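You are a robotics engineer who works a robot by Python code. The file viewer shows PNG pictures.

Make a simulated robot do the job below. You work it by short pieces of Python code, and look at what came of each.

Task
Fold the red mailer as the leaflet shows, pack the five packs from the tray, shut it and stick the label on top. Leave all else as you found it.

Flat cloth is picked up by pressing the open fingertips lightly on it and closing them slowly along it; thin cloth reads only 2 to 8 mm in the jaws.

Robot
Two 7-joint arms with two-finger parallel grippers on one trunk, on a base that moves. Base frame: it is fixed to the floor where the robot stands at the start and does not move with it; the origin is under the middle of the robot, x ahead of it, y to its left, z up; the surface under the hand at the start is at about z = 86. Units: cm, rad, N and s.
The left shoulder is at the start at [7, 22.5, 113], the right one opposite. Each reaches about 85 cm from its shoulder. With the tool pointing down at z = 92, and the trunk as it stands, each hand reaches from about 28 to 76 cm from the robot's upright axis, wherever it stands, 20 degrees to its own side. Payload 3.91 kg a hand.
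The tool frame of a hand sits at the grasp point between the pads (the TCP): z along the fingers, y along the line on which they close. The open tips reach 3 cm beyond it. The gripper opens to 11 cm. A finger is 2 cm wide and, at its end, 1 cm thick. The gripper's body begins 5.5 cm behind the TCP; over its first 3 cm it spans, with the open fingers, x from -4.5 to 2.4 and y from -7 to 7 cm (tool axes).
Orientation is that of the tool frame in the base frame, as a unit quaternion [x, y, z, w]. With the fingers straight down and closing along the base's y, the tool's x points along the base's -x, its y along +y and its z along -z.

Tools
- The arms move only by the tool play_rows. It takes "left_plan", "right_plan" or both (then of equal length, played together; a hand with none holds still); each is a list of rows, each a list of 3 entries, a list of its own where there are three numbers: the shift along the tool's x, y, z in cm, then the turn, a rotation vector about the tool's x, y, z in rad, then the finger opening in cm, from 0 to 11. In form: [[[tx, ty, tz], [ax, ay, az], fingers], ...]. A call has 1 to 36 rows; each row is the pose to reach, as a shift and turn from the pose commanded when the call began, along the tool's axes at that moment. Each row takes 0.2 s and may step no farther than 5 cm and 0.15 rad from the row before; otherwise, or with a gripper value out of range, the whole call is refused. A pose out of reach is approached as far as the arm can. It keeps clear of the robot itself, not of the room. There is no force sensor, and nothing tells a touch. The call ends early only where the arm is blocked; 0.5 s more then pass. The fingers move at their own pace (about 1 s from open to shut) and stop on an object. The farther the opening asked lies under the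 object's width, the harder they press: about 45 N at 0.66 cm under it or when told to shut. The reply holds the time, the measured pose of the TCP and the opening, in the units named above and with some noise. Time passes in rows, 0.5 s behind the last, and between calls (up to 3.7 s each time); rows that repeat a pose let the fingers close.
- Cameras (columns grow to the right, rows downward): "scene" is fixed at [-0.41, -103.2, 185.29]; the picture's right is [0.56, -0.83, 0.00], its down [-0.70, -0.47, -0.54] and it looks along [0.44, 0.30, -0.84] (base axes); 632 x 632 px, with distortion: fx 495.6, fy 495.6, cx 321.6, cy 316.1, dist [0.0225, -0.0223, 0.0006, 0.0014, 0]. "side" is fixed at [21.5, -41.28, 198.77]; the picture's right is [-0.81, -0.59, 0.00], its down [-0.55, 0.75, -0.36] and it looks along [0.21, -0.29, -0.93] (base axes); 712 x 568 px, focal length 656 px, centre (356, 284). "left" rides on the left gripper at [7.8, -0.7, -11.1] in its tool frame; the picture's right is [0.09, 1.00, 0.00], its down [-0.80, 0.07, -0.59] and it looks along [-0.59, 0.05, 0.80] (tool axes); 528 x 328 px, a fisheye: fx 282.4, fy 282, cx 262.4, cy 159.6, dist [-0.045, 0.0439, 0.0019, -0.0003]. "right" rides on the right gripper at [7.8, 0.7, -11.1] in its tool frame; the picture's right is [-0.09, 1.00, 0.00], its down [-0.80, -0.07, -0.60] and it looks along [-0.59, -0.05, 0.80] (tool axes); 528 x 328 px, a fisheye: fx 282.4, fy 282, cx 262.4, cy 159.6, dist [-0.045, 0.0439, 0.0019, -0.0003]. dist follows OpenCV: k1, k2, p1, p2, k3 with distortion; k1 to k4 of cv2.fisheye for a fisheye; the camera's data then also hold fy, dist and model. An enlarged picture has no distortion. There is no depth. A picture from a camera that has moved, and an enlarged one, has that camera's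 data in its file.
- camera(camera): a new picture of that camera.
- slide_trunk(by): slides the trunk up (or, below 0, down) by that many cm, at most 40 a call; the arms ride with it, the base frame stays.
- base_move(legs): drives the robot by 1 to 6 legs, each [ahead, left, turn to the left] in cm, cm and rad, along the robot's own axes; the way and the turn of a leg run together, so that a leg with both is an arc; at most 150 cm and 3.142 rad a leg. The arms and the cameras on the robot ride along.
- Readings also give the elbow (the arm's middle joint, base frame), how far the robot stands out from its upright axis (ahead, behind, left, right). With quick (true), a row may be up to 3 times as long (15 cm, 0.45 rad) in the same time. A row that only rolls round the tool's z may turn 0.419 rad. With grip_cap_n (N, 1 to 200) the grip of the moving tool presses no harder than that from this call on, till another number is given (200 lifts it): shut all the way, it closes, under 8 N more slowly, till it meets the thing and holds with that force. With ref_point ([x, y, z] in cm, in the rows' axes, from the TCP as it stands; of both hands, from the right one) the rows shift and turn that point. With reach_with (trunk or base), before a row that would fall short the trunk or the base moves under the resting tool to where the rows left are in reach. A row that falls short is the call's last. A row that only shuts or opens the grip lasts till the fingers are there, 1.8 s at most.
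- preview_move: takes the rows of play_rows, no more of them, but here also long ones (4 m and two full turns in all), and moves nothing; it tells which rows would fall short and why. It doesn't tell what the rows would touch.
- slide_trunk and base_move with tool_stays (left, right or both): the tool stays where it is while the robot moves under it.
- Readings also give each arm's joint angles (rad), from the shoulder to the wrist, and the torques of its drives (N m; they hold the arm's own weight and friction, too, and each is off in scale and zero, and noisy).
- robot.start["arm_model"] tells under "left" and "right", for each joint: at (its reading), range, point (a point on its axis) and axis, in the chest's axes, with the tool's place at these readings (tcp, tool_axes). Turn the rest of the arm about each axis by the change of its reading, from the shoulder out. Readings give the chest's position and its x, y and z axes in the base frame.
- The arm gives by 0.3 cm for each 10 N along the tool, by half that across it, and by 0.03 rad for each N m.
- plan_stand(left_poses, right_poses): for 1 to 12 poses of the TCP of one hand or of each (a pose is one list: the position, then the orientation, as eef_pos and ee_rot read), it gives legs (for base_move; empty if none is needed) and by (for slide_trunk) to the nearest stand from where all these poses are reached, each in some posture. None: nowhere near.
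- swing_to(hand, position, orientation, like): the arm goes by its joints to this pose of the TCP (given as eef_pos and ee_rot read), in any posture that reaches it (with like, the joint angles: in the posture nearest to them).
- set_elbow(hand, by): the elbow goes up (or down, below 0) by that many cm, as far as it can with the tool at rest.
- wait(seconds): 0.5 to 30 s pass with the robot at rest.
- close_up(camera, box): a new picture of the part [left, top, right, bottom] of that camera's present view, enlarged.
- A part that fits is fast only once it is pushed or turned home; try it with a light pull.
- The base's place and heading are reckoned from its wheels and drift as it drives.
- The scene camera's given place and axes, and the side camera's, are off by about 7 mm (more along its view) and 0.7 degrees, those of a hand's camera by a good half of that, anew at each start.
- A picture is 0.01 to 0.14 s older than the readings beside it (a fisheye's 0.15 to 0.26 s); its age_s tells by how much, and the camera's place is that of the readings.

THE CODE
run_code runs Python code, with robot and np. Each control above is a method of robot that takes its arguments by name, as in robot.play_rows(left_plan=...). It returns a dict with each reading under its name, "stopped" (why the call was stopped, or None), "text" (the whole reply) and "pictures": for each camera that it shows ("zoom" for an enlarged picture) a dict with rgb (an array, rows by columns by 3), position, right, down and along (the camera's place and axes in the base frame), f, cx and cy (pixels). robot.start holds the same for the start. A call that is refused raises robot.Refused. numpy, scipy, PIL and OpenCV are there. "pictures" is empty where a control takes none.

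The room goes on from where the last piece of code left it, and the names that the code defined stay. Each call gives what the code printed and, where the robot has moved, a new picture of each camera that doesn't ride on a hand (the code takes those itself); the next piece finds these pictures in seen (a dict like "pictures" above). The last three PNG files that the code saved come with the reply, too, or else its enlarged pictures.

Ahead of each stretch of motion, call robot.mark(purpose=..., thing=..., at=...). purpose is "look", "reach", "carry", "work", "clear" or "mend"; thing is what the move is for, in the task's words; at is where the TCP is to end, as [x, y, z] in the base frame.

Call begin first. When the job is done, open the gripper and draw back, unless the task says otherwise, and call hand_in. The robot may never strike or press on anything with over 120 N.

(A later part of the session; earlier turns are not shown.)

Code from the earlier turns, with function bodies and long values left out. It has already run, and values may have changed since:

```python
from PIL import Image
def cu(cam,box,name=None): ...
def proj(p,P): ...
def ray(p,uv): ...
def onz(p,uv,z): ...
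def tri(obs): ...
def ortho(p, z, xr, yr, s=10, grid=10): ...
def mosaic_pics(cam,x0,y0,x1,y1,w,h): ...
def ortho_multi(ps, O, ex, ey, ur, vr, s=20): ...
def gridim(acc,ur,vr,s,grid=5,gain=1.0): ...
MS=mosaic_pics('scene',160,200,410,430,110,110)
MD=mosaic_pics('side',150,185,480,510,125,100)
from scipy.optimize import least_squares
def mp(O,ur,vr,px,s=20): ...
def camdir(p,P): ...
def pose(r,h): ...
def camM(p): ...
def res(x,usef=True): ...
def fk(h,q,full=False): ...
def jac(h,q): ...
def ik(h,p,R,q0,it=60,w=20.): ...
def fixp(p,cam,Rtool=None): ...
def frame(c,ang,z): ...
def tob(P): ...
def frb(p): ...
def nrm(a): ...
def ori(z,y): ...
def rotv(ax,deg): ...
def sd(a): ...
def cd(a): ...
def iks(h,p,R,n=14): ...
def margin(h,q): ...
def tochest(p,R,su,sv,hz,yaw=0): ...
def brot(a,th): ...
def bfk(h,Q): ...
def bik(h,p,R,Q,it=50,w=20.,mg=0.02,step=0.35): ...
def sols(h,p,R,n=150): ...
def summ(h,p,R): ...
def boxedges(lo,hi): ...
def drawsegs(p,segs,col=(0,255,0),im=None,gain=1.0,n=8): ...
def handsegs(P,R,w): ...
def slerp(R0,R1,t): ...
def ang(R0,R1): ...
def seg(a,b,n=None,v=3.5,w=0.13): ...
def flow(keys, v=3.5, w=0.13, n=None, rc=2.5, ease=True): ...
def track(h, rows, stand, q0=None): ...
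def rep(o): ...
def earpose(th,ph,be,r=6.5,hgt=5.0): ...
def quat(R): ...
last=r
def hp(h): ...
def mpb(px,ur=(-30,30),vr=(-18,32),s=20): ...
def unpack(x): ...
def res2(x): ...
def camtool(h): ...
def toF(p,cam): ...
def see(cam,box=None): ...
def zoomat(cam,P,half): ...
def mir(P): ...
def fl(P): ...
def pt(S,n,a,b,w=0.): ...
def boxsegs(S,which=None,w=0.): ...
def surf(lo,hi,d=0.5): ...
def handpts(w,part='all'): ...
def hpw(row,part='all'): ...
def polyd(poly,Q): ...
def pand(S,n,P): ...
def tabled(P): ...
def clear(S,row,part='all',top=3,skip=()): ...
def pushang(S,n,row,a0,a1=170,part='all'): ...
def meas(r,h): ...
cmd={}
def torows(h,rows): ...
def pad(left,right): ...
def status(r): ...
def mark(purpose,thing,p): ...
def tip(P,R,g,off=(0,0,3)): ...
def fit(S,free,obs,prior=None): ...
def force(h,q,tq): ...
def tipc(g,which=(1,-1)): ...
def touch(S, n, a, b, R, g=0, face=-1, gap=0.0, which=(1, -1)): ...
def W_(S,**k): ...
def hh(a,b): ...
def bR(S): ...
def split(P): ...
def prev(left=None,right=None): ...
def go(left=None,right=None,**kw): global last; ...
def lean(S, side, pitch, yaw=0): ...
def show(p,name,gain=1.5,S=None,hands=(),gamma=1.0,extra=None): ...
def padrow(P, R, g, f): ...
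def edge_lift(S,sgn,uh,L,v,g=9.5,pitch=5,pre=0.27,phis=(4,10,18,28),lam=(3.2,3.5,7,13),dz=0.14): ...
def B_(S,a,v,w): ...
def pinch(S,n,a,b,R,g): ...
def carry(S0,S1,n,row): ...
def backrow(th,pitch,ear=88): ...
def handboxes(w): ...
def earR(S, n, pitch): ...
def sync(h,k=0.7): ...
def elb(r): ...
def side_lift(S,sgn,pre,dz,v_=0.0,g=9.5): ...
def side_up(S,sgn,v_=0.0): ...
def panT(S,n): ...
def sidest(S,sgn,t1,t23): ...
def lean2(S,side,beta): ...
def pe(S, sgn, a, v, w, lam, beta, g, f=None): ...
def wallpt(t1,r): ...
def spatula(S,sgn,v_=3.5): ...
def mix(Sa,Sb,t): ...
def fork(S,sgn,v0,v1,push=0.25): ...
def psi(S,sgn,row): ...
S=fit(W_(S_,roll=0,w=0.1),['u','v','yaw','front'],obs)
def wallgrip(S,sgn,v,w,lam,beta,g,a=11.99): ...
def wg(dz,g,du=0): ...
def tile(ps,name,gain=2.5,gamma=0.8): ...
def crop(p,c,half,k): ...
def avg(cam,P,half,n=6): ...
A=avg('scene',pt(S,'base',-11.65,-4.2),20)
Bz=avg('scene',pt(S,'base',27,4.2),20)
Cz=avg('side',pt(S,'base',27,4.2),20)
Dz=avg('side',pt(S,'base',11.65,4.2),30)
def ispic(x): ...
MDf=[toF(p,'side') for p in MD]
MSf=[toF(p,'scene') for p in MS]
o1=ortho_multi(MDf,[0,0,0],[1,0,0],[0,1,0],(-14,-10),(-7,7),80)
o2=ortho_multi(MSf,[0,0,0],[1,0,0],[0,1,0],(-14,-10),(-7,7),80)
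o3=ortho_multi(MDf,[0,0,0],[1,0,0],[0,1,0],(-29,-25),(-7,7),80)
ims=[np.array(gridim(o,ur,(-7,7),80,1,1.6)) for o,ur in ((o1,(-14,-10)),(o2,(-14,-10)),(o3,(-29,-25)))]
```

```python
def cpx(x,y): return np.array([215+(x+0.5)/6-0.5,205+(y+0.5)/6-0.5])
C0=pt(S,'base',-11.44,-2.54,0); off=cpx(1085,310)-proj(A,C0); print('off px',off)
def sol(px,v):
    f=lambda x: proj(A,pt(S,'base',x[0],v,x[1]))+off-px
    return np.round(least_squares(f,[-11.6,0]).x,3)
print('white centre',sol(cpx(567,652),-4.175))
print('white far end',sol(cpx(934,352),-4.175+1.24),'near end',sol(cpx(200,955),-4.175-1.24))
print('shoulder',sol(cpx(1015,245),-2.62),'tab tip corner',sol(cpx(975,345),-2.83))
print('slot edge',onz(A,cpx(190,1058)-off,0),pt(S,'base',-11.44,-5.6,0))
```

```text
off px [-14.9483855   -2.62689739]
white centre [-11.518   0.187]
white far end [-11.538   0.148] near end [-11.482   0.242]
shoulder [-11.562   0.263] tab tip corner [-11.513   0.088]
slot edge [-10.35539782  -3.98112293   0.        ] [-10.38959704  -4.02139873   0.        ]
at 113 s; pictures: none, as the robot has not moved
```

```python
S['wL']=90; S['t23L']=180
Z1=zoomat('side',pt(S,'base',0,3,6),110); show(Z1,'a.png',1.4,S=S,hands=('right',))
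Z2=zoomat('scene',pt(S,'base',0,3,8),85); show(Z2,'b.png',1.8,S=S,hands=('right',))
```

```text
at 113 s; pictures: a.png, b.png
```

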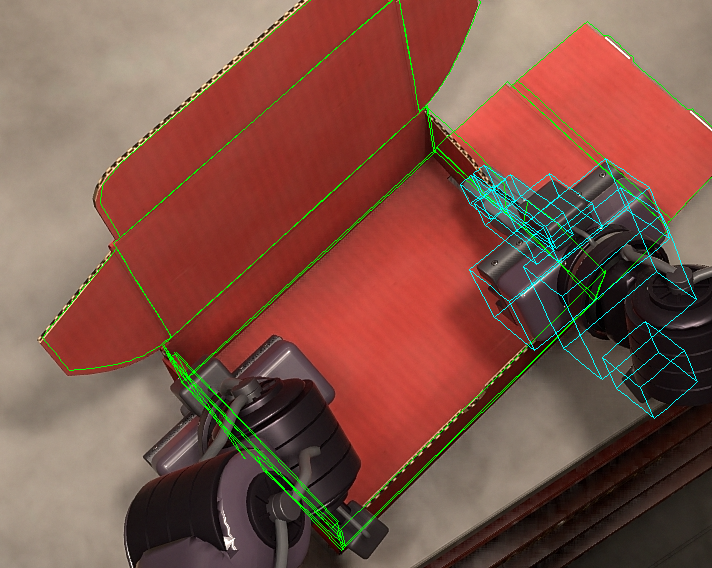

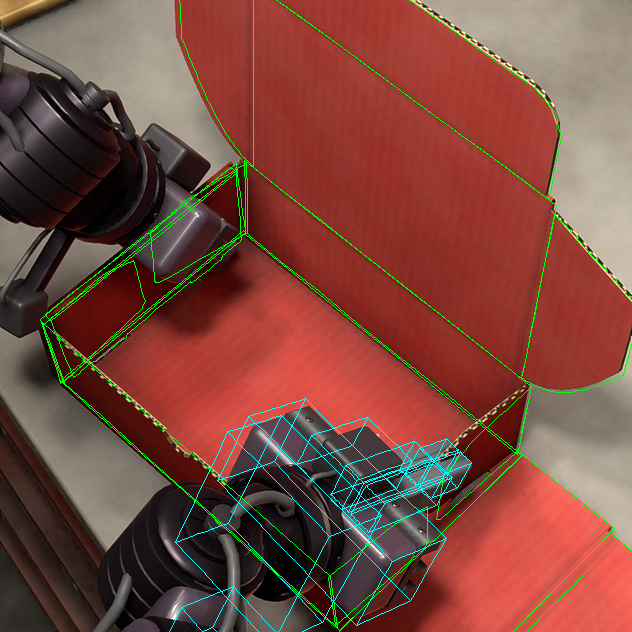

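```python
mR=meas(last,'right')
for b_ in (84.3,87,88,89,90):
    S1=W_(S,back=b_)
    for keep in (0,1):
        row=carry(S,S1,'back',mR)
        if keep:
            pin=np.array([0,0,1.8]); P=row[0]+row[1]@pin; Rk=rotv(bR(S)[:,0],-3*(b_-84.3)/5)@mR[1]; row=(P-Rk@pin,Rk,row[2])
        Ph=hpw(row); out=None
        for f_ in np.arange(84,98,0.5):
            if min(pand(W_(S1,front=f_),n,Ph) for n in ('eFR','front'))>0.02: out=f_; break
        print(b_,keep,np.round(row[0],2),'front pushed to',out)
```

```text
84.3 0 [12.18  0.88  5.97] front pushed to 84.0
84.3 1 [12.18  0.88  5.97] front pushed to 84.0
87 0 [12.17  0.6   5.6 ] front pushed to None
87 1 [12.17  0.67  5.72] front pushed to None
88 0 [12.16  0.5   5.47] front pushed to None
88 1 [12.17  0.6   5.62] front pushed to None
89 0 [12.16  0.4   5.32] front pushed to None
89 1 [12.16  0.53  5.52] front pushed to None
90 0 [12.15  0.31  5.18] front pushed to None
90 1 [12.16  0.46  5.43] front pushed to None
at 113 s; pictures: none, as the robot has not moved
```

```python
names=['tip+','tip-','fin+','fin-','body','bump','wrist','cam']
def parts(S_,row,pans,thr=1.0):
    out=[]
    for nm,(lo,hi) in zip(names,handboxes(row[2])):
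        P=np.asarray(row[0],float)+surf(lo,hi,0.15)@row[1].T
        for n in pans:
            d=tabled(P) if n=='table' else pand(S_,n,P)
            if d<thr: out.append((nm,n,round(float(d),2)))
    return out
for b_ in (84.3,87,89):
    S1=W_(S,back=b_); row=carry(S,S1,'back',mR)
    for f_ in (86,88.5,91,93):
        print(b_,f_,parts(W_(S1,front=f_),row,('eFR','front'),0.8))
h=see('right'); show(h,'a.png',1.3,S=S)
show(h,'b.png',1.3)
```

```text
84.3 86 [('fin-', 'eFR', 0.02), ('body', 'eFR', 0.05)]
84.3 88.5 [('fin-', 'eFR', 0.0), ('body', 'eFR', 0.13)]
84.3 91 [('tip-', 'eFR', 0.71), ('fin-', 'eFR', 0.0), ('body', 'eFR', 0.21)]
84.3 93 [('tip-', 'eFR', 0.57), ('fin-', 'eFR', 0.04), ('body', 'eFR', 0.26)]
87 86 [('fin-', 'eFR', 0.0), ('body', 'eFR', 0.0), ('body', 'front', 0.49)]
87 88.5 [('tip-', 'eFR', 0.69), ('fin-', 'eFR', 0.0), ('body', 'eFR', 0.0), ('body', 'front', 0.32)]
87 91 [('tip-', 'eFR', 0.55), ('fin-', 'eFR', 0.0), ('body', 'eFR', 0.0), ('body', 'front', 0.17)]
87 93 [('tip-', 'eFR', 0.46), ('fin-', 'eFR', 0.0), ('body', 'eFR', 0.0), ('body', 'front', 0.06)]
89 86 [('tip-', 'eFR', 0.7), ('fin-', 'eFR', 0.0), ('body', 'eFR', 0.0), ('body', 'front', 0.0)]
89 88.5 [('tip-', 'eFR', 0.57), ('fin-', 'eFR', 0.0), ('body', 'eFR', 0.0), ('body', 'front', 0.0)]
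89 91 [('tip-', 'eFR', 0.47), ('fin-', 'eFR', 0.0), ('body', 'eFR', 0.0), ('body', 'front', 0.0)]
89 93 [('tip-', 'eFR', 0.43), ('fin-', 'eFR', 0.0), ('body', 'eFR', 0.0), ('body', 'front', 0.0)]
at 113 s; pictures: a.png, b.png
```

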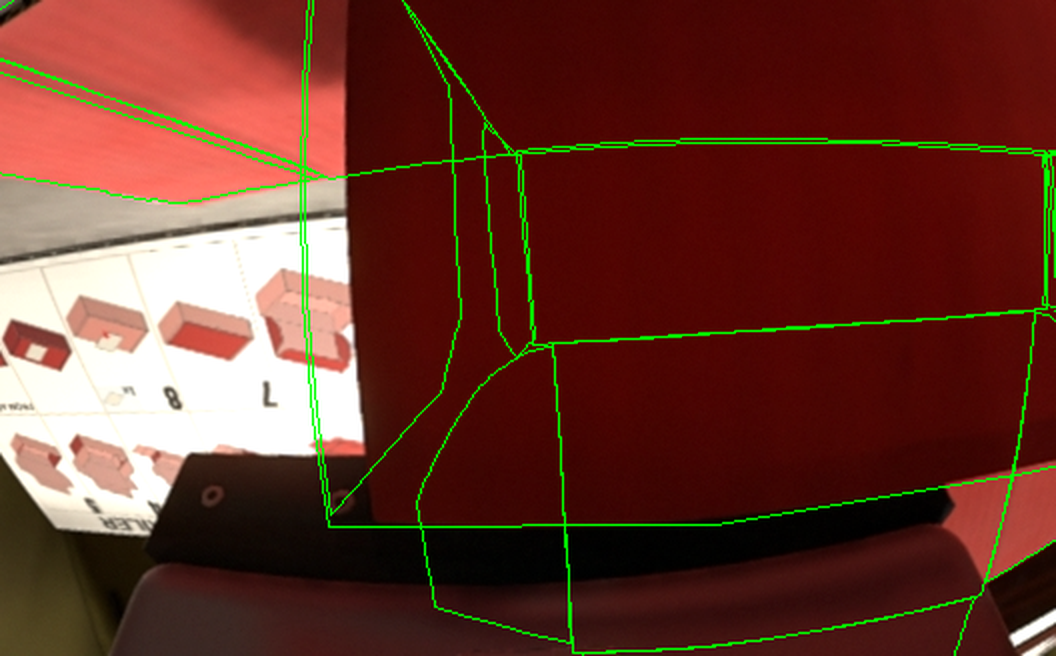

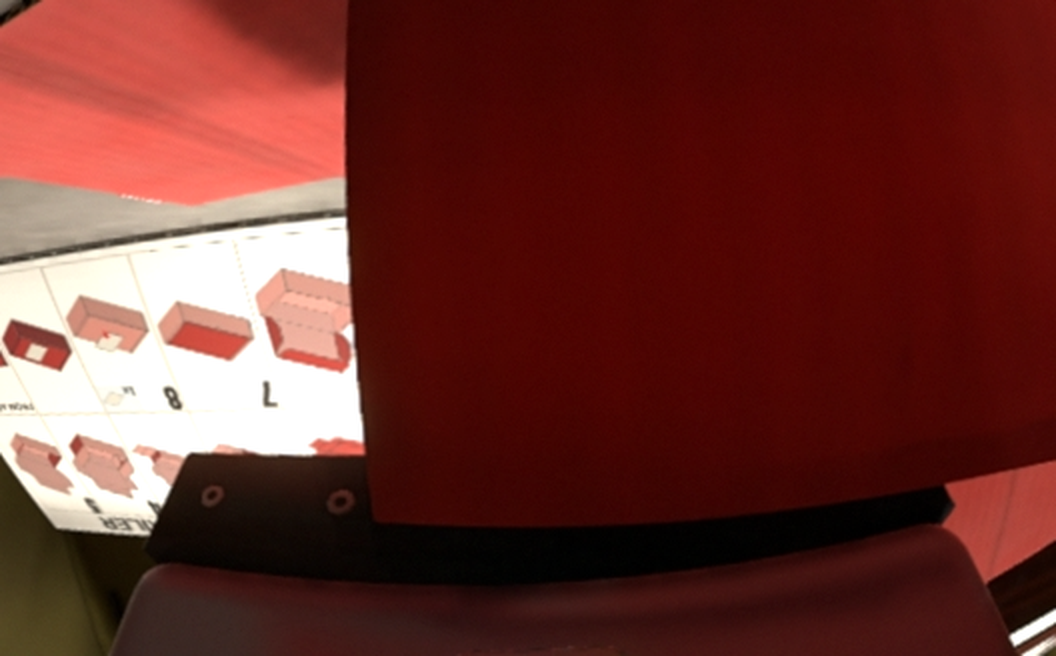

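```python
c=cmd['right']; pin=np.array([0,0,1.8]); P=c[0]+c[1]@pin; vd=bR(S)[:,1]
rows=[]
for t in (0.2,0.45,0.7,0.9,1.0):
    Rk=rotv(bR(S)[:,0],-5.0*t)@c[1]; Pk=P+t*(-0.55*vd+np.array([0,0,-0.72])); rows.append((Pk-Rk@pin,Rk,0.0))
print(parts(W_(S,back=89,front=91),(rows[-1][0]+np.array([0.08,0.3,0.4]),rows[-1][1],0.18),('eFR','front'),0.8))
prev(None,rows)
mark('work','back wall of the mailer: draw it upright',rows[-1][0])
go(None,rows)
A=avg('scene',pt(S,'base',-11.65,-4.2),20)
tile([crop(A,(320,310),105,4)],'a.png',3.0,0.7)
Z2=zoomat('scene',pt(S,'base',0,3,8),85); show(Z2,'b.png',1.8,S=S)
```

```text
[('tip-', 'eFR', 0.44), ('fin-', 'eFR', 0.0), ('body', 'eFR', 0.33)]
5 rows: every row is in reach
t 113.9 stopped None
  left at [-10.89   5.57   3.67] err [-0.11  0.03  0.77] rot [-0.2  0.5  0.1] g 0.93 q [0.73, 0.46, -1.37, 1.34, -0.51, -0.84, 1.75] tq [7.6, -0.6, 2.0, 2.3, 0.3, 1.3, -0.0]
  right at [12.17  0.9   5.96] err [0.08 0.7  0.82] rot [ 2.5 -0.1 -0.3] g 0.18 q [0.78, 0.65, -1.98, 1.59, 0.72, -1.03, 1.38] tq [-0.9, 0.6, -2.3, 3.3, -3.0, -0.4, 0.1]
at 114 s; pictures: scene, side, a.png, b.png
```

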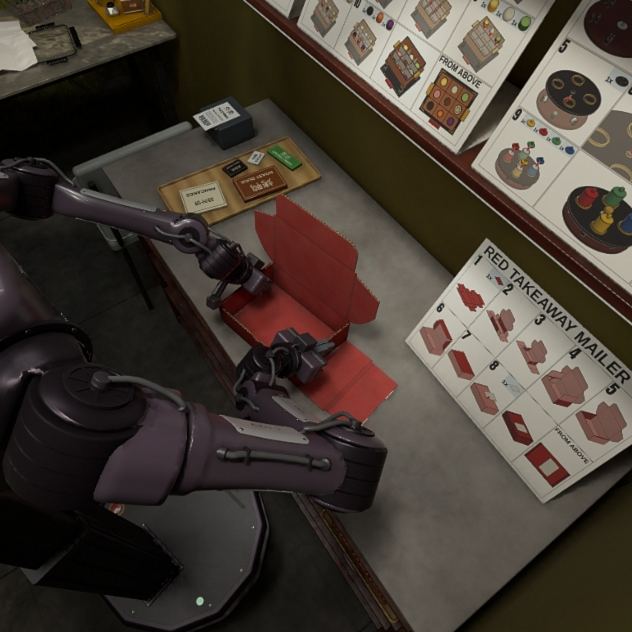

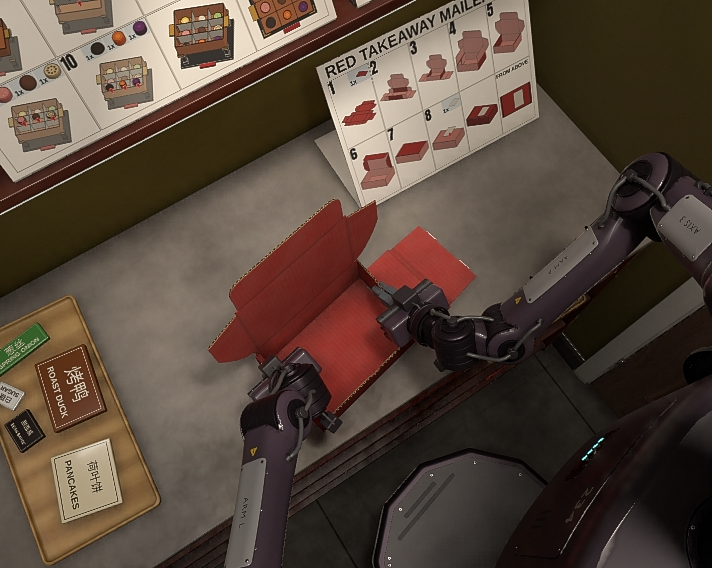

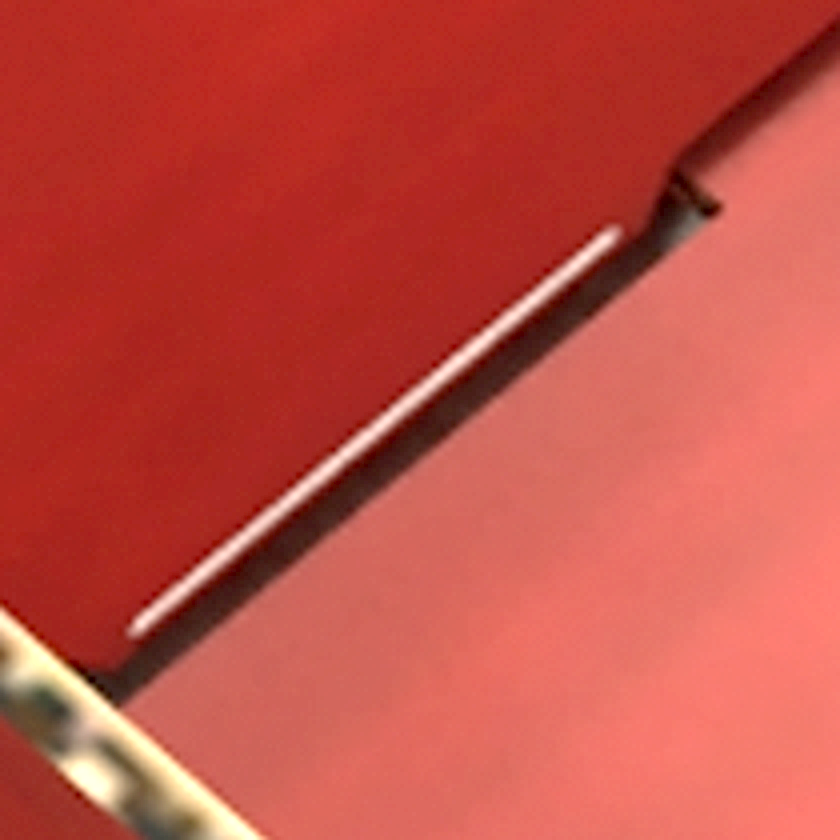

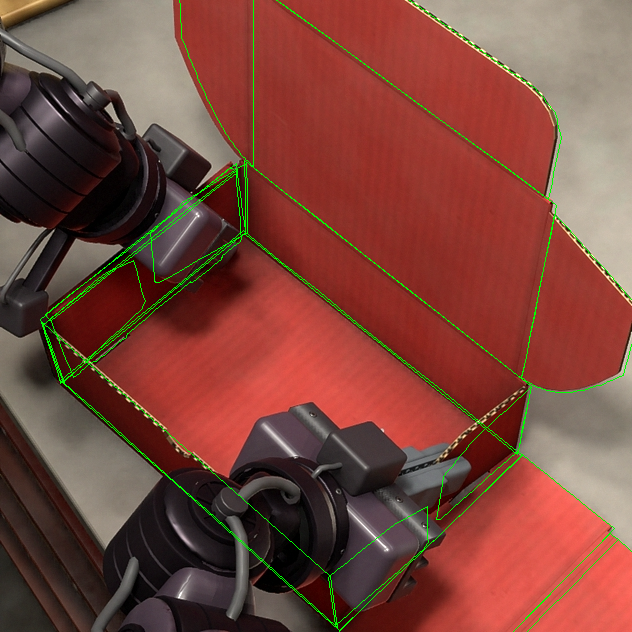

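```python
c=cmd['left']; rows=[(c[0]+np.array([0,0,d]),c[1],1.35) for d in (0.4,0.9,1.25,1.3)]
mark('work','back wall of the mailer: ease the side wall so it can come upright',rows[-1][0])
go(rows,None)
Z2=zoomat('scene',pt(S,'base',0,3,8),85); show(Z2,'b.png',1.8,S=S)
c_=zoomat('scene',pt(S,'base',-12,8,7),20); d_=zoomat('side',pt(S,'base',-12,8,7),20); tile([c_,d_],'a.png')
```

```text
t 115.6 stopped None
  left at [-10.74   5.35   4.16] err [ 0.04 -0.19 -0.04] rot [-0.  -0.5 -0.3] g 1.44 q [0.72, 0.48, -1.36, 1.38, -0.51, -0.84, 1.75] tq [14.8, 0.6, 7.1, 4.0, 1.1, -0.4, -0.1]
  right at [12.19  0.89  5.95] err [0.11 0.7  0.81] rot [ 2.4  0.1 -0.5] g 0.18 q [0.78, 0.65, -1.98, 1.6, 0.73, -1.03, 1.38] tq [0.0, 1.2, -2.0, 2.4, -2.9, -0.6, -0.0]
at 116 s; pictures: scene, side, b.png, a.png
```

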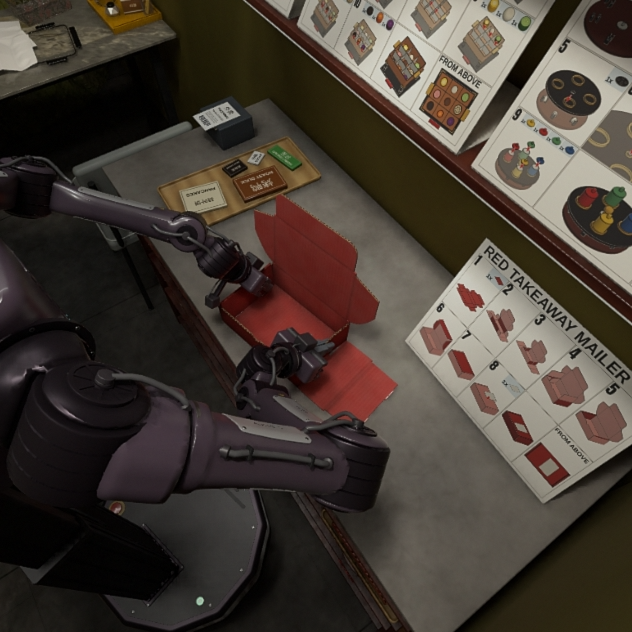

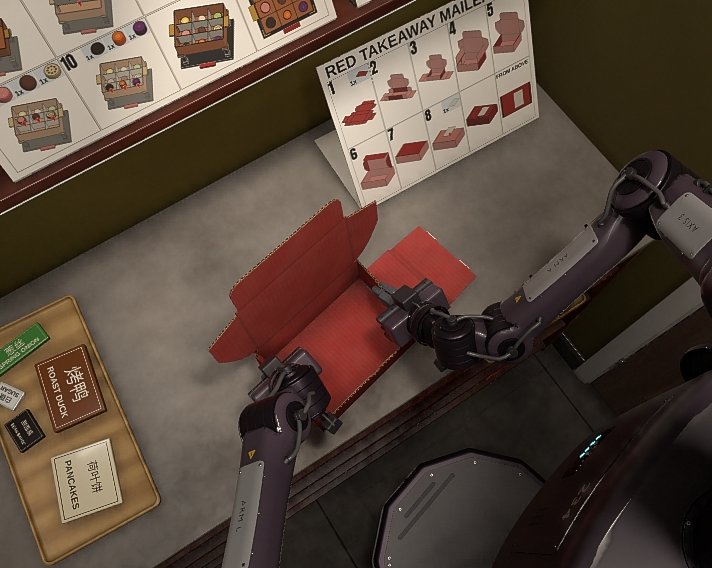

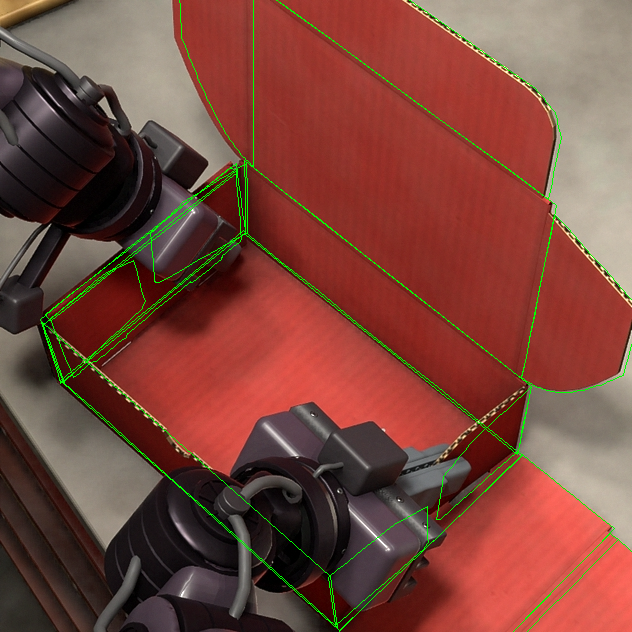

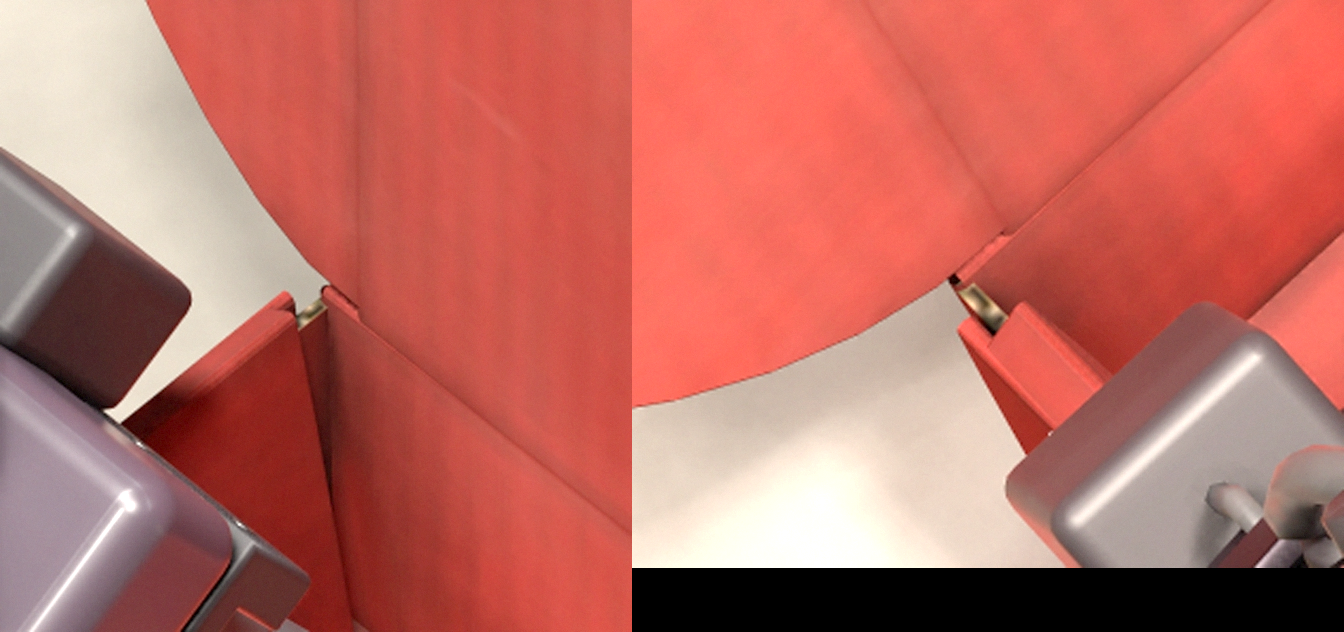

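```python
print(force('left',[0.73,0.46,-1.38,1.35,-0.5,-0.85,1.75],np.array([7.3,-0.9,2.1,1.85,0.05,1.35,-0.05])-np.array([14.8,0.85,6.95,4.4,1.1,-0.4,-0.05])))
print(force('right',[0.78,0.65,-1.98,1.6,0.73,-1.03,1.38],np.array([-0.45,0.9,-2.15,2.85,-2.95,-0.5,0.05])-np.array([5.35,0.2,1.6,2.9,-0.35,0.1,0])))
```

```text
(array([  6.4,   4.4, -21.1]), array([-0.1, -0.1,  0.1, -0. , -0. , -0.2, -0. ]))
(array([ 0.3, -3.7, -9. ]), array([-0.1, -0.2, -0.3, -0.3,  0.9,  0. , -0.1]))
at 116 s; pictures: none, as the robot has not moved
```

```python
c=cmd['left']; p=c[0]+np.array([-0.12,0,0])
rows=[(p,c[1],0.0)]+[(p+np.array([0,-0.08*d,-d]),c[1],0.0) for d in (0.2,0.6,1.1,1.6,2.1,2.45,2.6)]
mark('work','left side wall of the mailer: press inner wall out and its top down',rows[-1][0])
go(rows,None,grip_cap_n=6)
A=avg('scene',pt(S,'base',-11.65,-4.2),20)
tile([crop(A,(320,310),105,4)],'a.png',3.0,0.7)
TQ0L=np.array([14.8,0.85,6.95,4.4,1.1,-0.4,-0.05])
print(force('left',last['left_joint angles'],np.array(last['left_joint torques'])-TQ0L))
Z2=zoomat('scene',pt(S,'base',0,3,8),85); show(Z2,'b.png',1.8,S=S)
```

```text
t 117.3 stopped None
  left at [-10.97   5.37   3.27] err [-0.06  0.04  1.67] rot [-0.4  0.3  0.1] g 0.99 q [0.73, 0.45, -1.38, 1.32, -0.5, -0.83, 1.75] tq [0.2, 1.1, -2.3, -2.7, -1.2, 1.3, -0.0]
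  right at [12.19  0.88  5.95] err [0.11 0.69 0.81] rot [ 2.3  0.1 -0.5] g 0.18 q [0.78, 0.65, -1.96, 1.59, 0.7, -1.02, 1.39] tq [-1.1, 0.6, -2.6, 3.4, -2.9, -0.6, 0.0]
(array([  6.9,   7.9, -40.5]), array([-0.1,  0. ,  0.2, -0. , -0. ,  0.1, -0. ]))
at 117 s; pictures: scene, side, a.png, b.png
```

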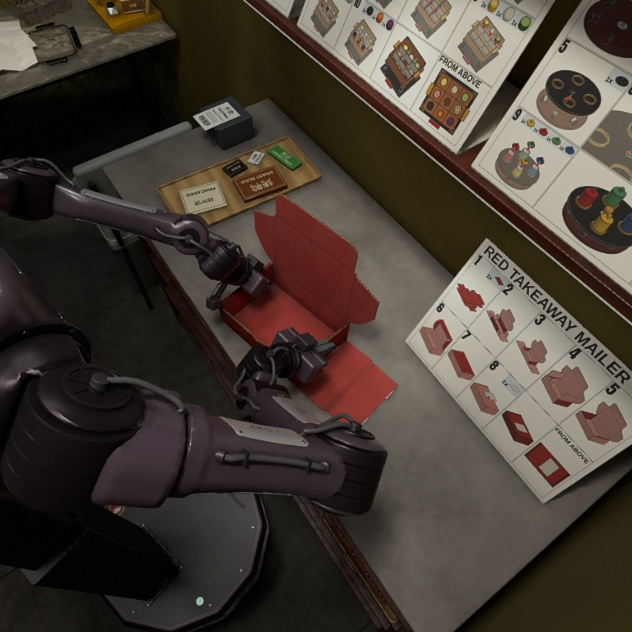

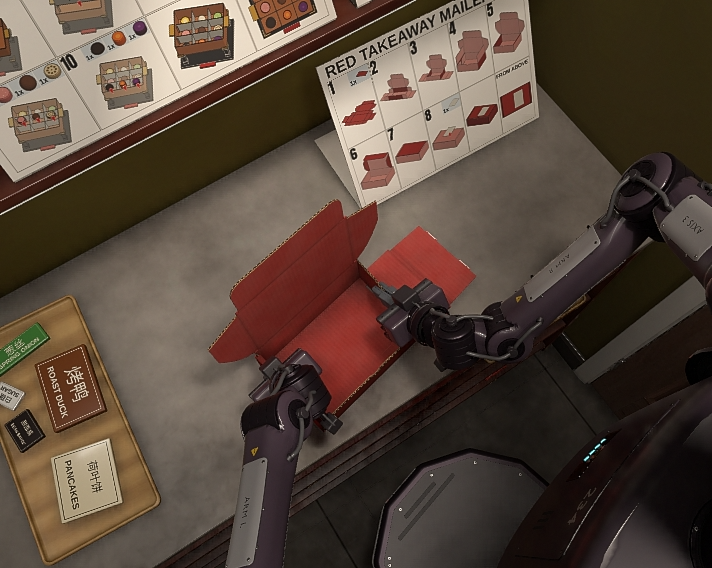

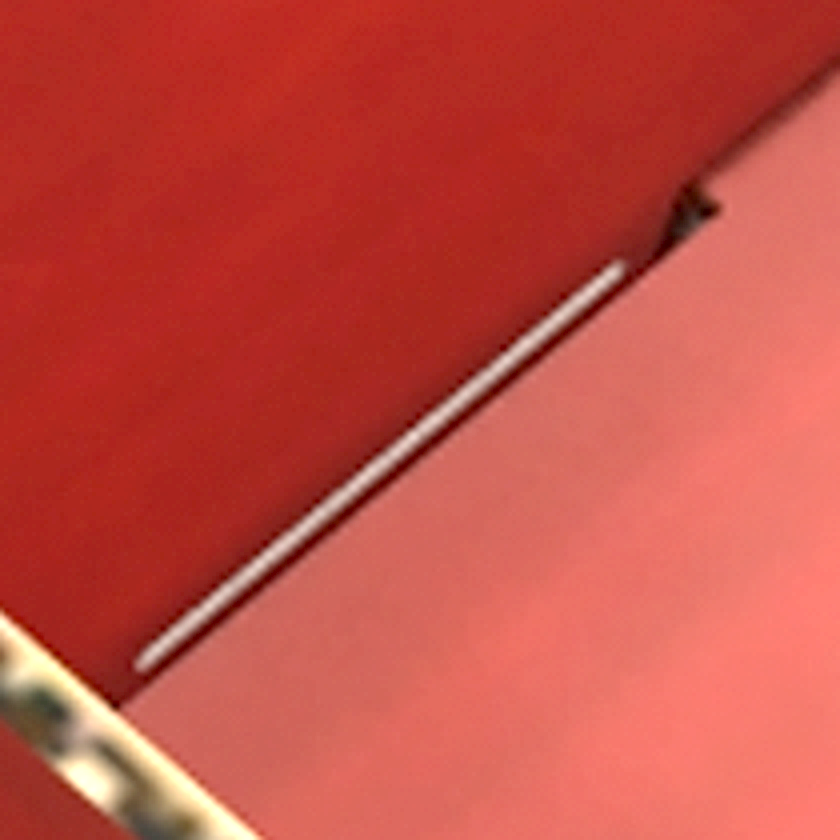

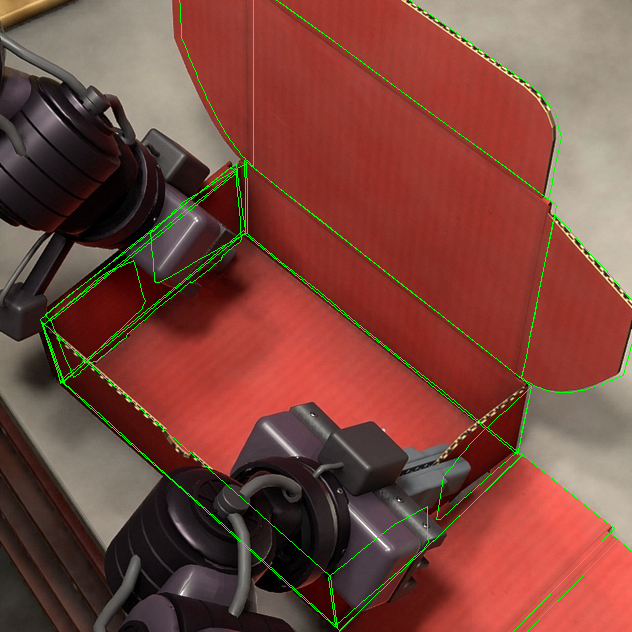

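```python
c=cmd['left']; p=c[0]
rows=[(p+np.array([0,-0.03,-0.3]),c[1],0.0),(p+np.array([0,-0.05,-0.45]),c[1],0.0),(p+np.array([0,0.05,0.6]),c[1],0.0),(p+np.array([0,0.1,1.5]),c[1],1.7),(p+np.array([0,0.1,2.1]),c[1],1.7),(p+np.array([0,0.1,2.5]),c[1],1.7)]
mark('work','left side wall of the mailer: press home and check that the tabs hold',rows[-1][0])
go(rows,None)
A=avg('scene',pt(S,'base',-11.65,-4.2),20)
tile([crop(A,(320,310),105,4)],'a.png',3.0,0.7)
Z2=zoomat('scene',pt(S,'base',0,3,8),85); show(Z2,'b.png',1.8,S=S)
```

```text
t 119.5 stopped None
  left at [-10.89   5.35   3.89] err [ 0.01 -0.08 -0.21] rot [ 0.1 -0.2 -0.2] g 1.68 q [0.72, 0.48, -1.37, 1.38, -0.5, -0.84, 1.75] tq [15.1, -0.3, 7.0, 4.8, 1.0, -0.2, -0.0]
  right at [12.18  0.88  5.95] err [0.1  0.68 0.81] rot [ 2.1  0.1 -0.4] g 0.18 q [0.78, 0.66, -1.98, 1.6, 0.72, -1.03, 1.38] tq [0.1, 0.7, -2.2, 2.1, -2.9, -0.6, -0.0]
at 120 s; pictures: scene, side, a.png, b.png
```

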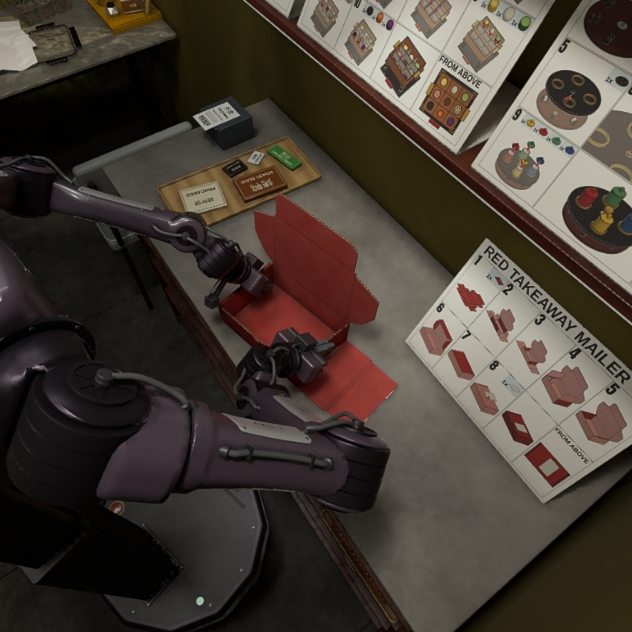

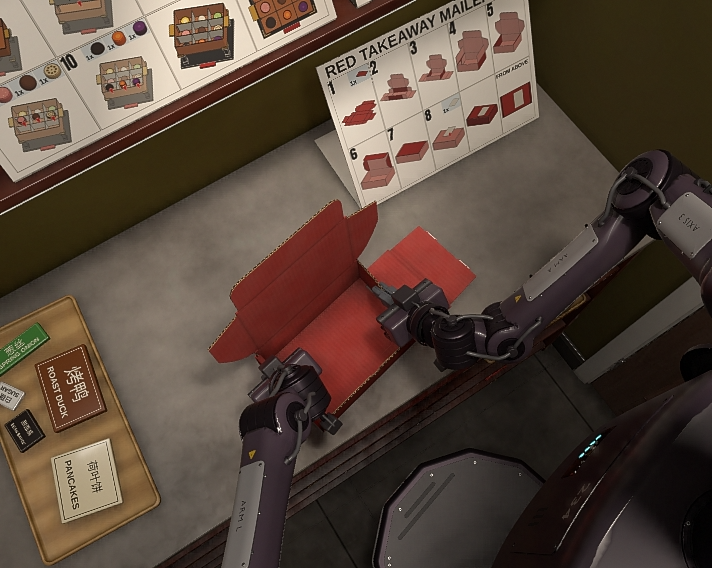

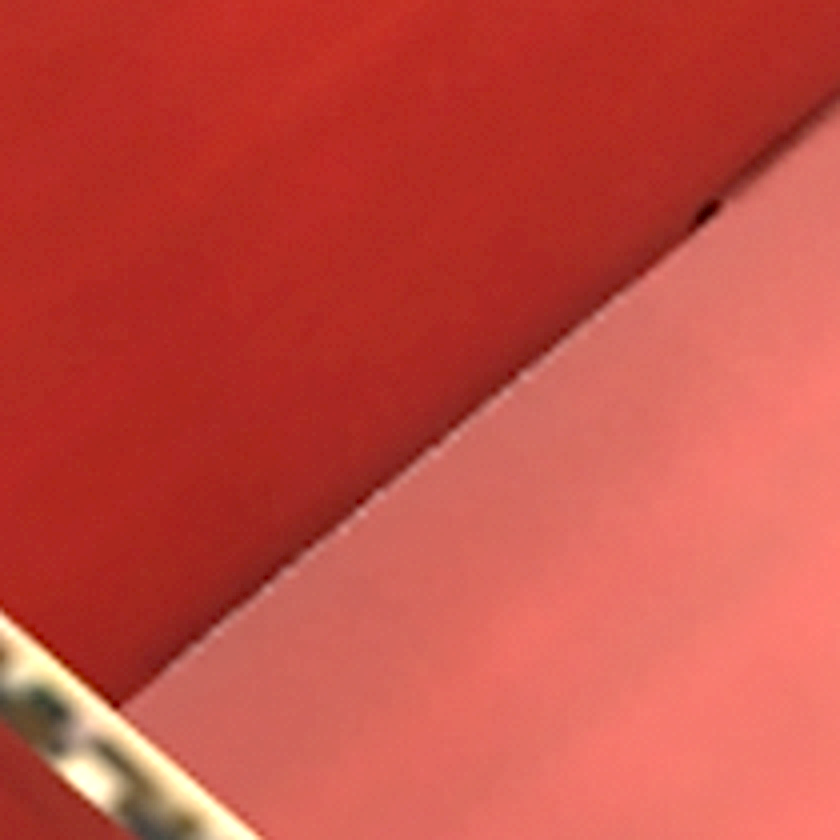

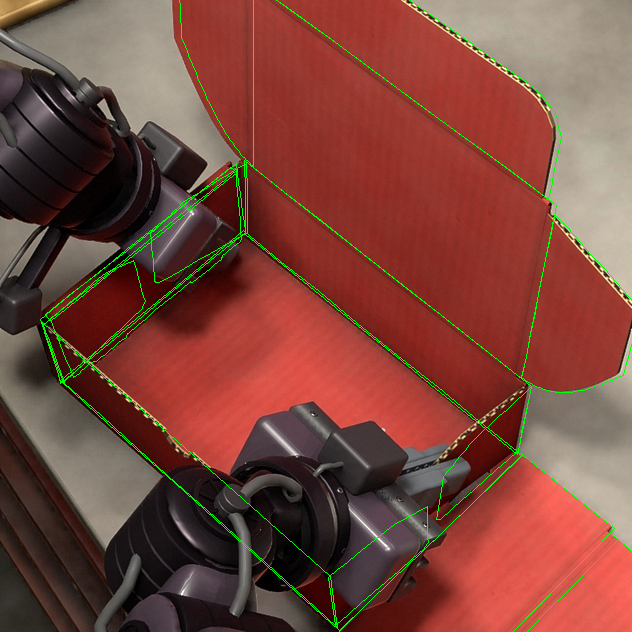

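```python
sc=see('scene'); sd_=see('side')
print('leaflet base',[np.round(onz(sc,np.array(p),-0.23),1) for p in [(405,343),(543,502)]])
print('counter right end',[np.round(onz(sc,np.array(p),-0.23),1) for p in [(630,470),(540,552),(455,630)]],[np.round(onz(sd_,np.array(p),-0.23),1) for p in [(545,113),(615,180)]])
```

```text
leaflet base [array([23.8, 16.7, -0.2]), array([63.7,  5.7, -0.2])]
counter right end [array([73.8, 22.4, -0.2]), array([67.4, -2.5, -0.2]), array([ 62.2, -22.7,  -0.2])] [array([65.9,  5.1, -0.2]), array([ 62.5, -14.5,  -0.2])]
at 120 s; pictures: none, as the robot has not moved
```

```python
S['back']=85; S['t23L']=180; S['wL']=90
mR=meas(last,'right'); cL=cmd['left']; vd=bR(S)[:,1]; ud=bR(S)[:,0]; up_=np.array([0,0,1.])
RH=lean(S,0,10)
HOLD=(B_(S,-2.8,-0.8,2.15),RH,7.0)
kL=[cL,(cL[0]+7.6*up_-1.2*vd,lean2(S,0,22),1.9),(B_(S,-7.5,1.2,12.2),lean(S,0,14),3.5),(B_(S,-3.3,-0.5,9.0),RH,7.0),(B_(S,-2.8,-0.8,4.0),RH,7.0)]
Lr=flow(kL,n=10,rc=2.0)+[(B_(S,-2.8,-0.8,3.0),RH,7.0),(B_(S,-2.8,-0.8,2.4),RH,7.0),HOLD]
app,_,_=edge_lift(S,1,19.64,7.71,0.0,dz=0.13)
r0=(mR[0]+[0,0,-0.05],slerp(mR[1],cmd['right'][1],0.2),1.6)
r1=(mR[0]+[0.1,0,0.5],r0[1],1.6)
kR=[r1,(mR[0]+[0.2,-0.3,5.8],rotv(ud,-6)@r0[1],1.8),(B_(S,20,0,11.0),lean(S,-2,25),5),(app[0][0]+[0,0,2.0],app[0][1],9.5),app[0]]
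Rr=[r0,r0,r1]+flow(kR,n=10,rc=2.0)
for a_,b_ in zip(Lr,Rr): print(clear(S,a_,top=2),clear(S,b_,top=2),hh(a_,b_))
prev(Lr,Rr)
```

```text
[('iL', 0.04), ('sL', 0.17)] [('eFR', 0.0), ('eBR', 0.0)] 11.4
[('iL', 0.09), ('sL', 0.22)] [('eFR', 0.0), ('eBR', 0.0)] 11.5
[('iL', 0.26), ('sL', 0.36)] [('eBR', 0.0), ('eFR', 0.21)] 11.6
[('sL', 1.28), ('wL', 1.41)] [('eBR', 0.0), ('eFR', 1.98)] 10.2
[('sL', 1.59), ('iL', 1.68)] [('eBR', 1.93), ('eFR', 3.5)] 7.9
[('iL', 2.17), ('sL', 2.24)] [('eBR', 2.42), ('eFR', 3.81)] 7.5
[('iL', 3.08), ('sL', 3.21)] [('eBR', 2.35), ('eFR', 3.37)] 8.3
[('iL', 3.25), ('sL', 3.37)] [('eBR', 3.44), ('eFR', 3.68)] 9.8
[('base', 2.73), ('table', 2.96)] [('eFR', 4.38), ('eBR', 4.61)] 11.8
[('base', 0.87), ('table', 1.1)] [('eFR', 4.39), ('eBR', 4.8)] 12.9
[('base', 0.0), ('table', 0.1)] [('iR', 4.52), ('eFR', 4.65)] 14.0
[('table', -0.5), ('base', 0.0)] [('iR', 3.19), ('table', 3.32)] 14.3
[('table', -0.75), ('base', 0.0)] [('table', 1.38), ('iR', 1.5)] 14.6
13 rows: every row is in reach
at 120 s; pictures: scene, side
```

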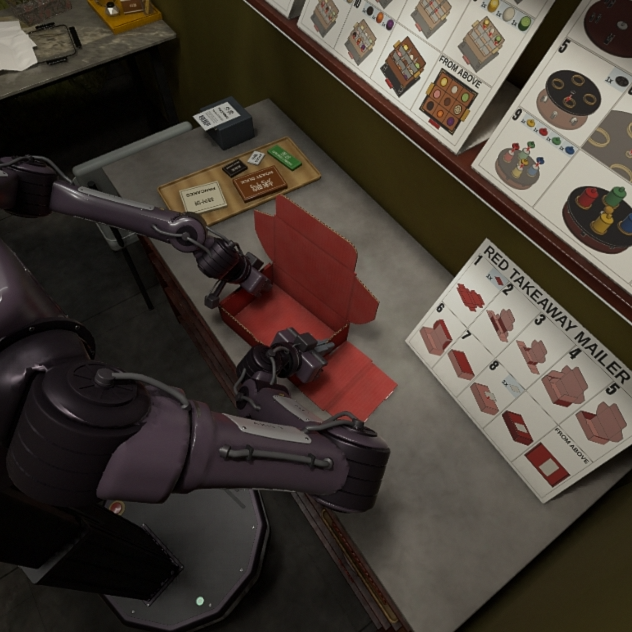

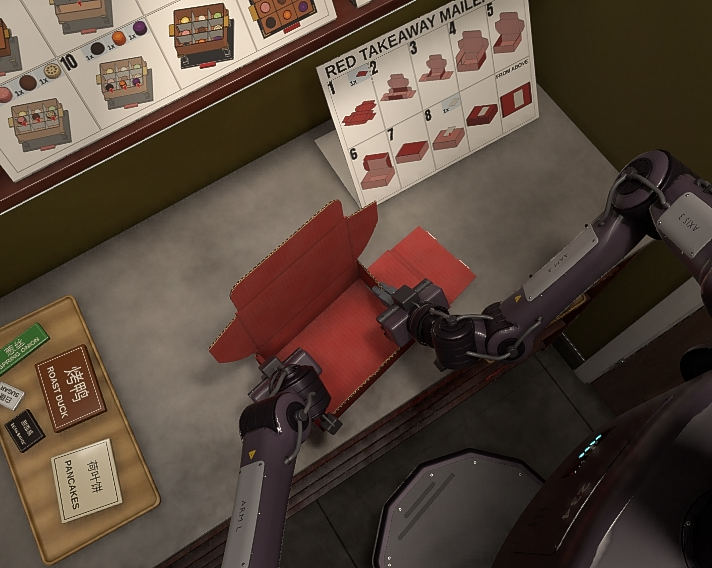

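```python
r2=(mR[0]+[0.1,-0.05,1.6],r0[1],1.6)
mark('clear','back right ear of the mailer',r2[0])
go(None,[(r0[0],r0[1],0.0),r0,r0,(mR[0]+[0.05,0,0.2],r0[1],1.6),(mR[0]+[0.1,0,0.8],r0[1],1.6),r2])
A=avg('scene',pt(S,'base',-11.65,-4.2),20,2); tile([A],'a.png',2.5,0.8)
Z2=zoomat('scene',pt(S,'base',0,3,8),85); show(Z2,'b.png',1.8,S=S)
```

```text
t 122.3 stopped None
  left at [-10.88   5.45   3.95] err [ 0.03  0.02 -0.15] rot [-0.  -0.1 -0.4] g 1.68 q [0.72, 0.48, -1.38, 1.38, -0.5, -0.84, 1.75] tq [14.6, -0.1, 6.7, 5.1, 1.1, -0.1, -0.0]
  right at [12.17  0.77  7.47] err [-0.11 -0.06 -0.08] rot [-0.2 -0.2  0.2] g 1.57 q [0.82, 0.69, -1.99, 1.67, 0.71, -1.06, 1.37] tq [9.4, 0.1, 4.8, 3.4, 1.3, 0.2, 0.0]
at 122 s; pictures: scene, side, a.png, b.png
```

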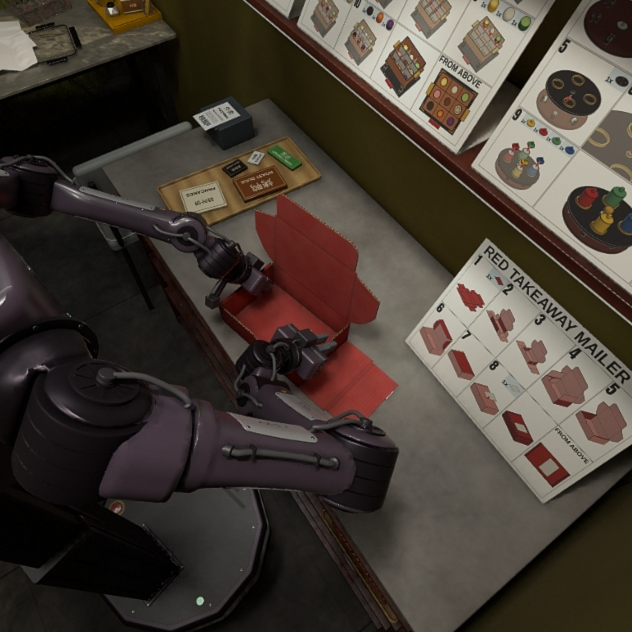

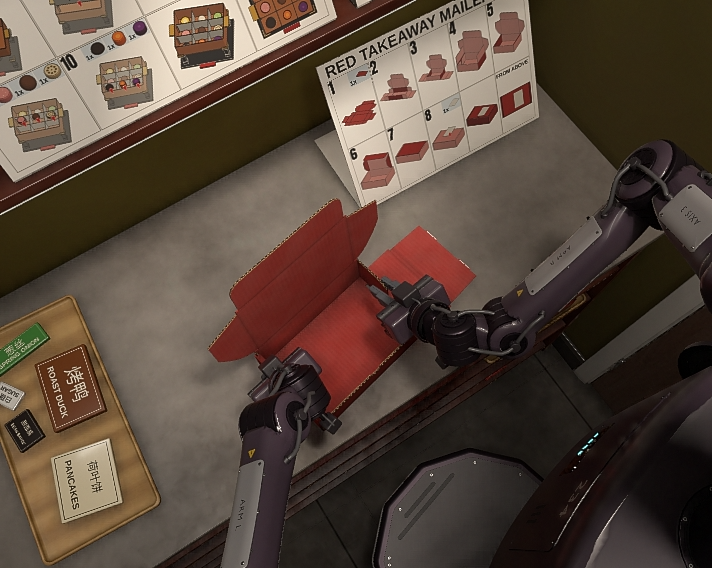

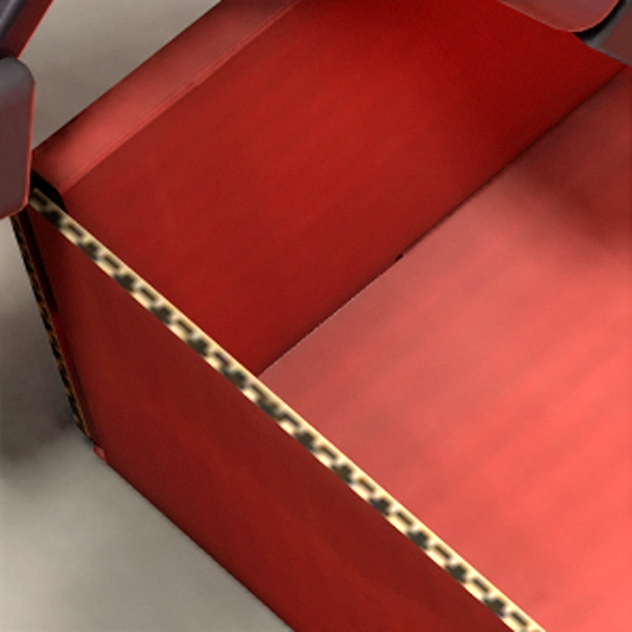

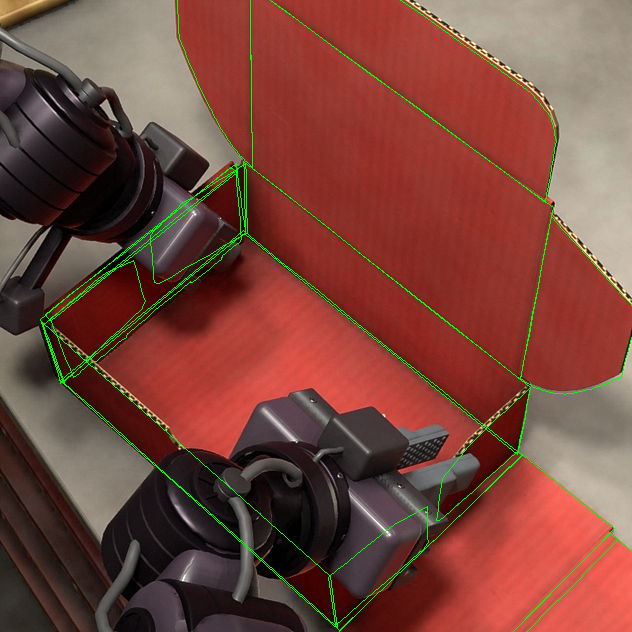

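```python
cR=cmd['right']
kR=[cR,(cR[0]+[0.1,-0.5,4.4],rotv(ud,-6)@cR[1],1.8),(B_(S,20,0,11.0),lean(S,-2,25),5),(app[0][0]+[0,0,2.0],app[0][1],9.5),app[0]]
Rr=flow(kR,n=13,rc=2.0)
print(min(hh(a_,b_) for a_,b_ in zip(Lr,Rr)))
mark('reach','mailer: hold the base, and the right side panel\'s edge',Rr[-1][0])
go(Lr,Rr,grip_cap_n=200)
Z2=zoomat('scene',pt(S,'base',5,3,8),95); show(Z2,'b.png',1.8,S=S)
Z1=zoomat('side',pt(S,'base',8,0,4),110); show(Z1,'a.png',1.4,S=S)
h=see('right'); show(h,'c.png',1.0,S=S)
```

```text
11.5
t 126.2 stopped None
  left at [-1.54  0.41  3.14] err [0.   0.03 0.99] rot [ 0.  -0.1 -0.2] g 7.01 q [0.72, 0.11, -1.19, 1.06, -1.0, -0.9, 1.97] tq [6.4, -3.3, 0.8, 1.4, 1.5, 1.4, -0.0]
  right at [24.93 -0.22  4.58] err [0.02 0.06 0.07] rot [ 0.  -0.   0.1] g 9.47 q [0.68, 0.84, -1.12, 1.38, -1.06, -0.46, 1.86] tq [11.3, 3.0, 5.8, 2.7, 0.3, 0.1, 0.0]
at 126 s; pictures: scene, side, b.png, a.png, c.png
```

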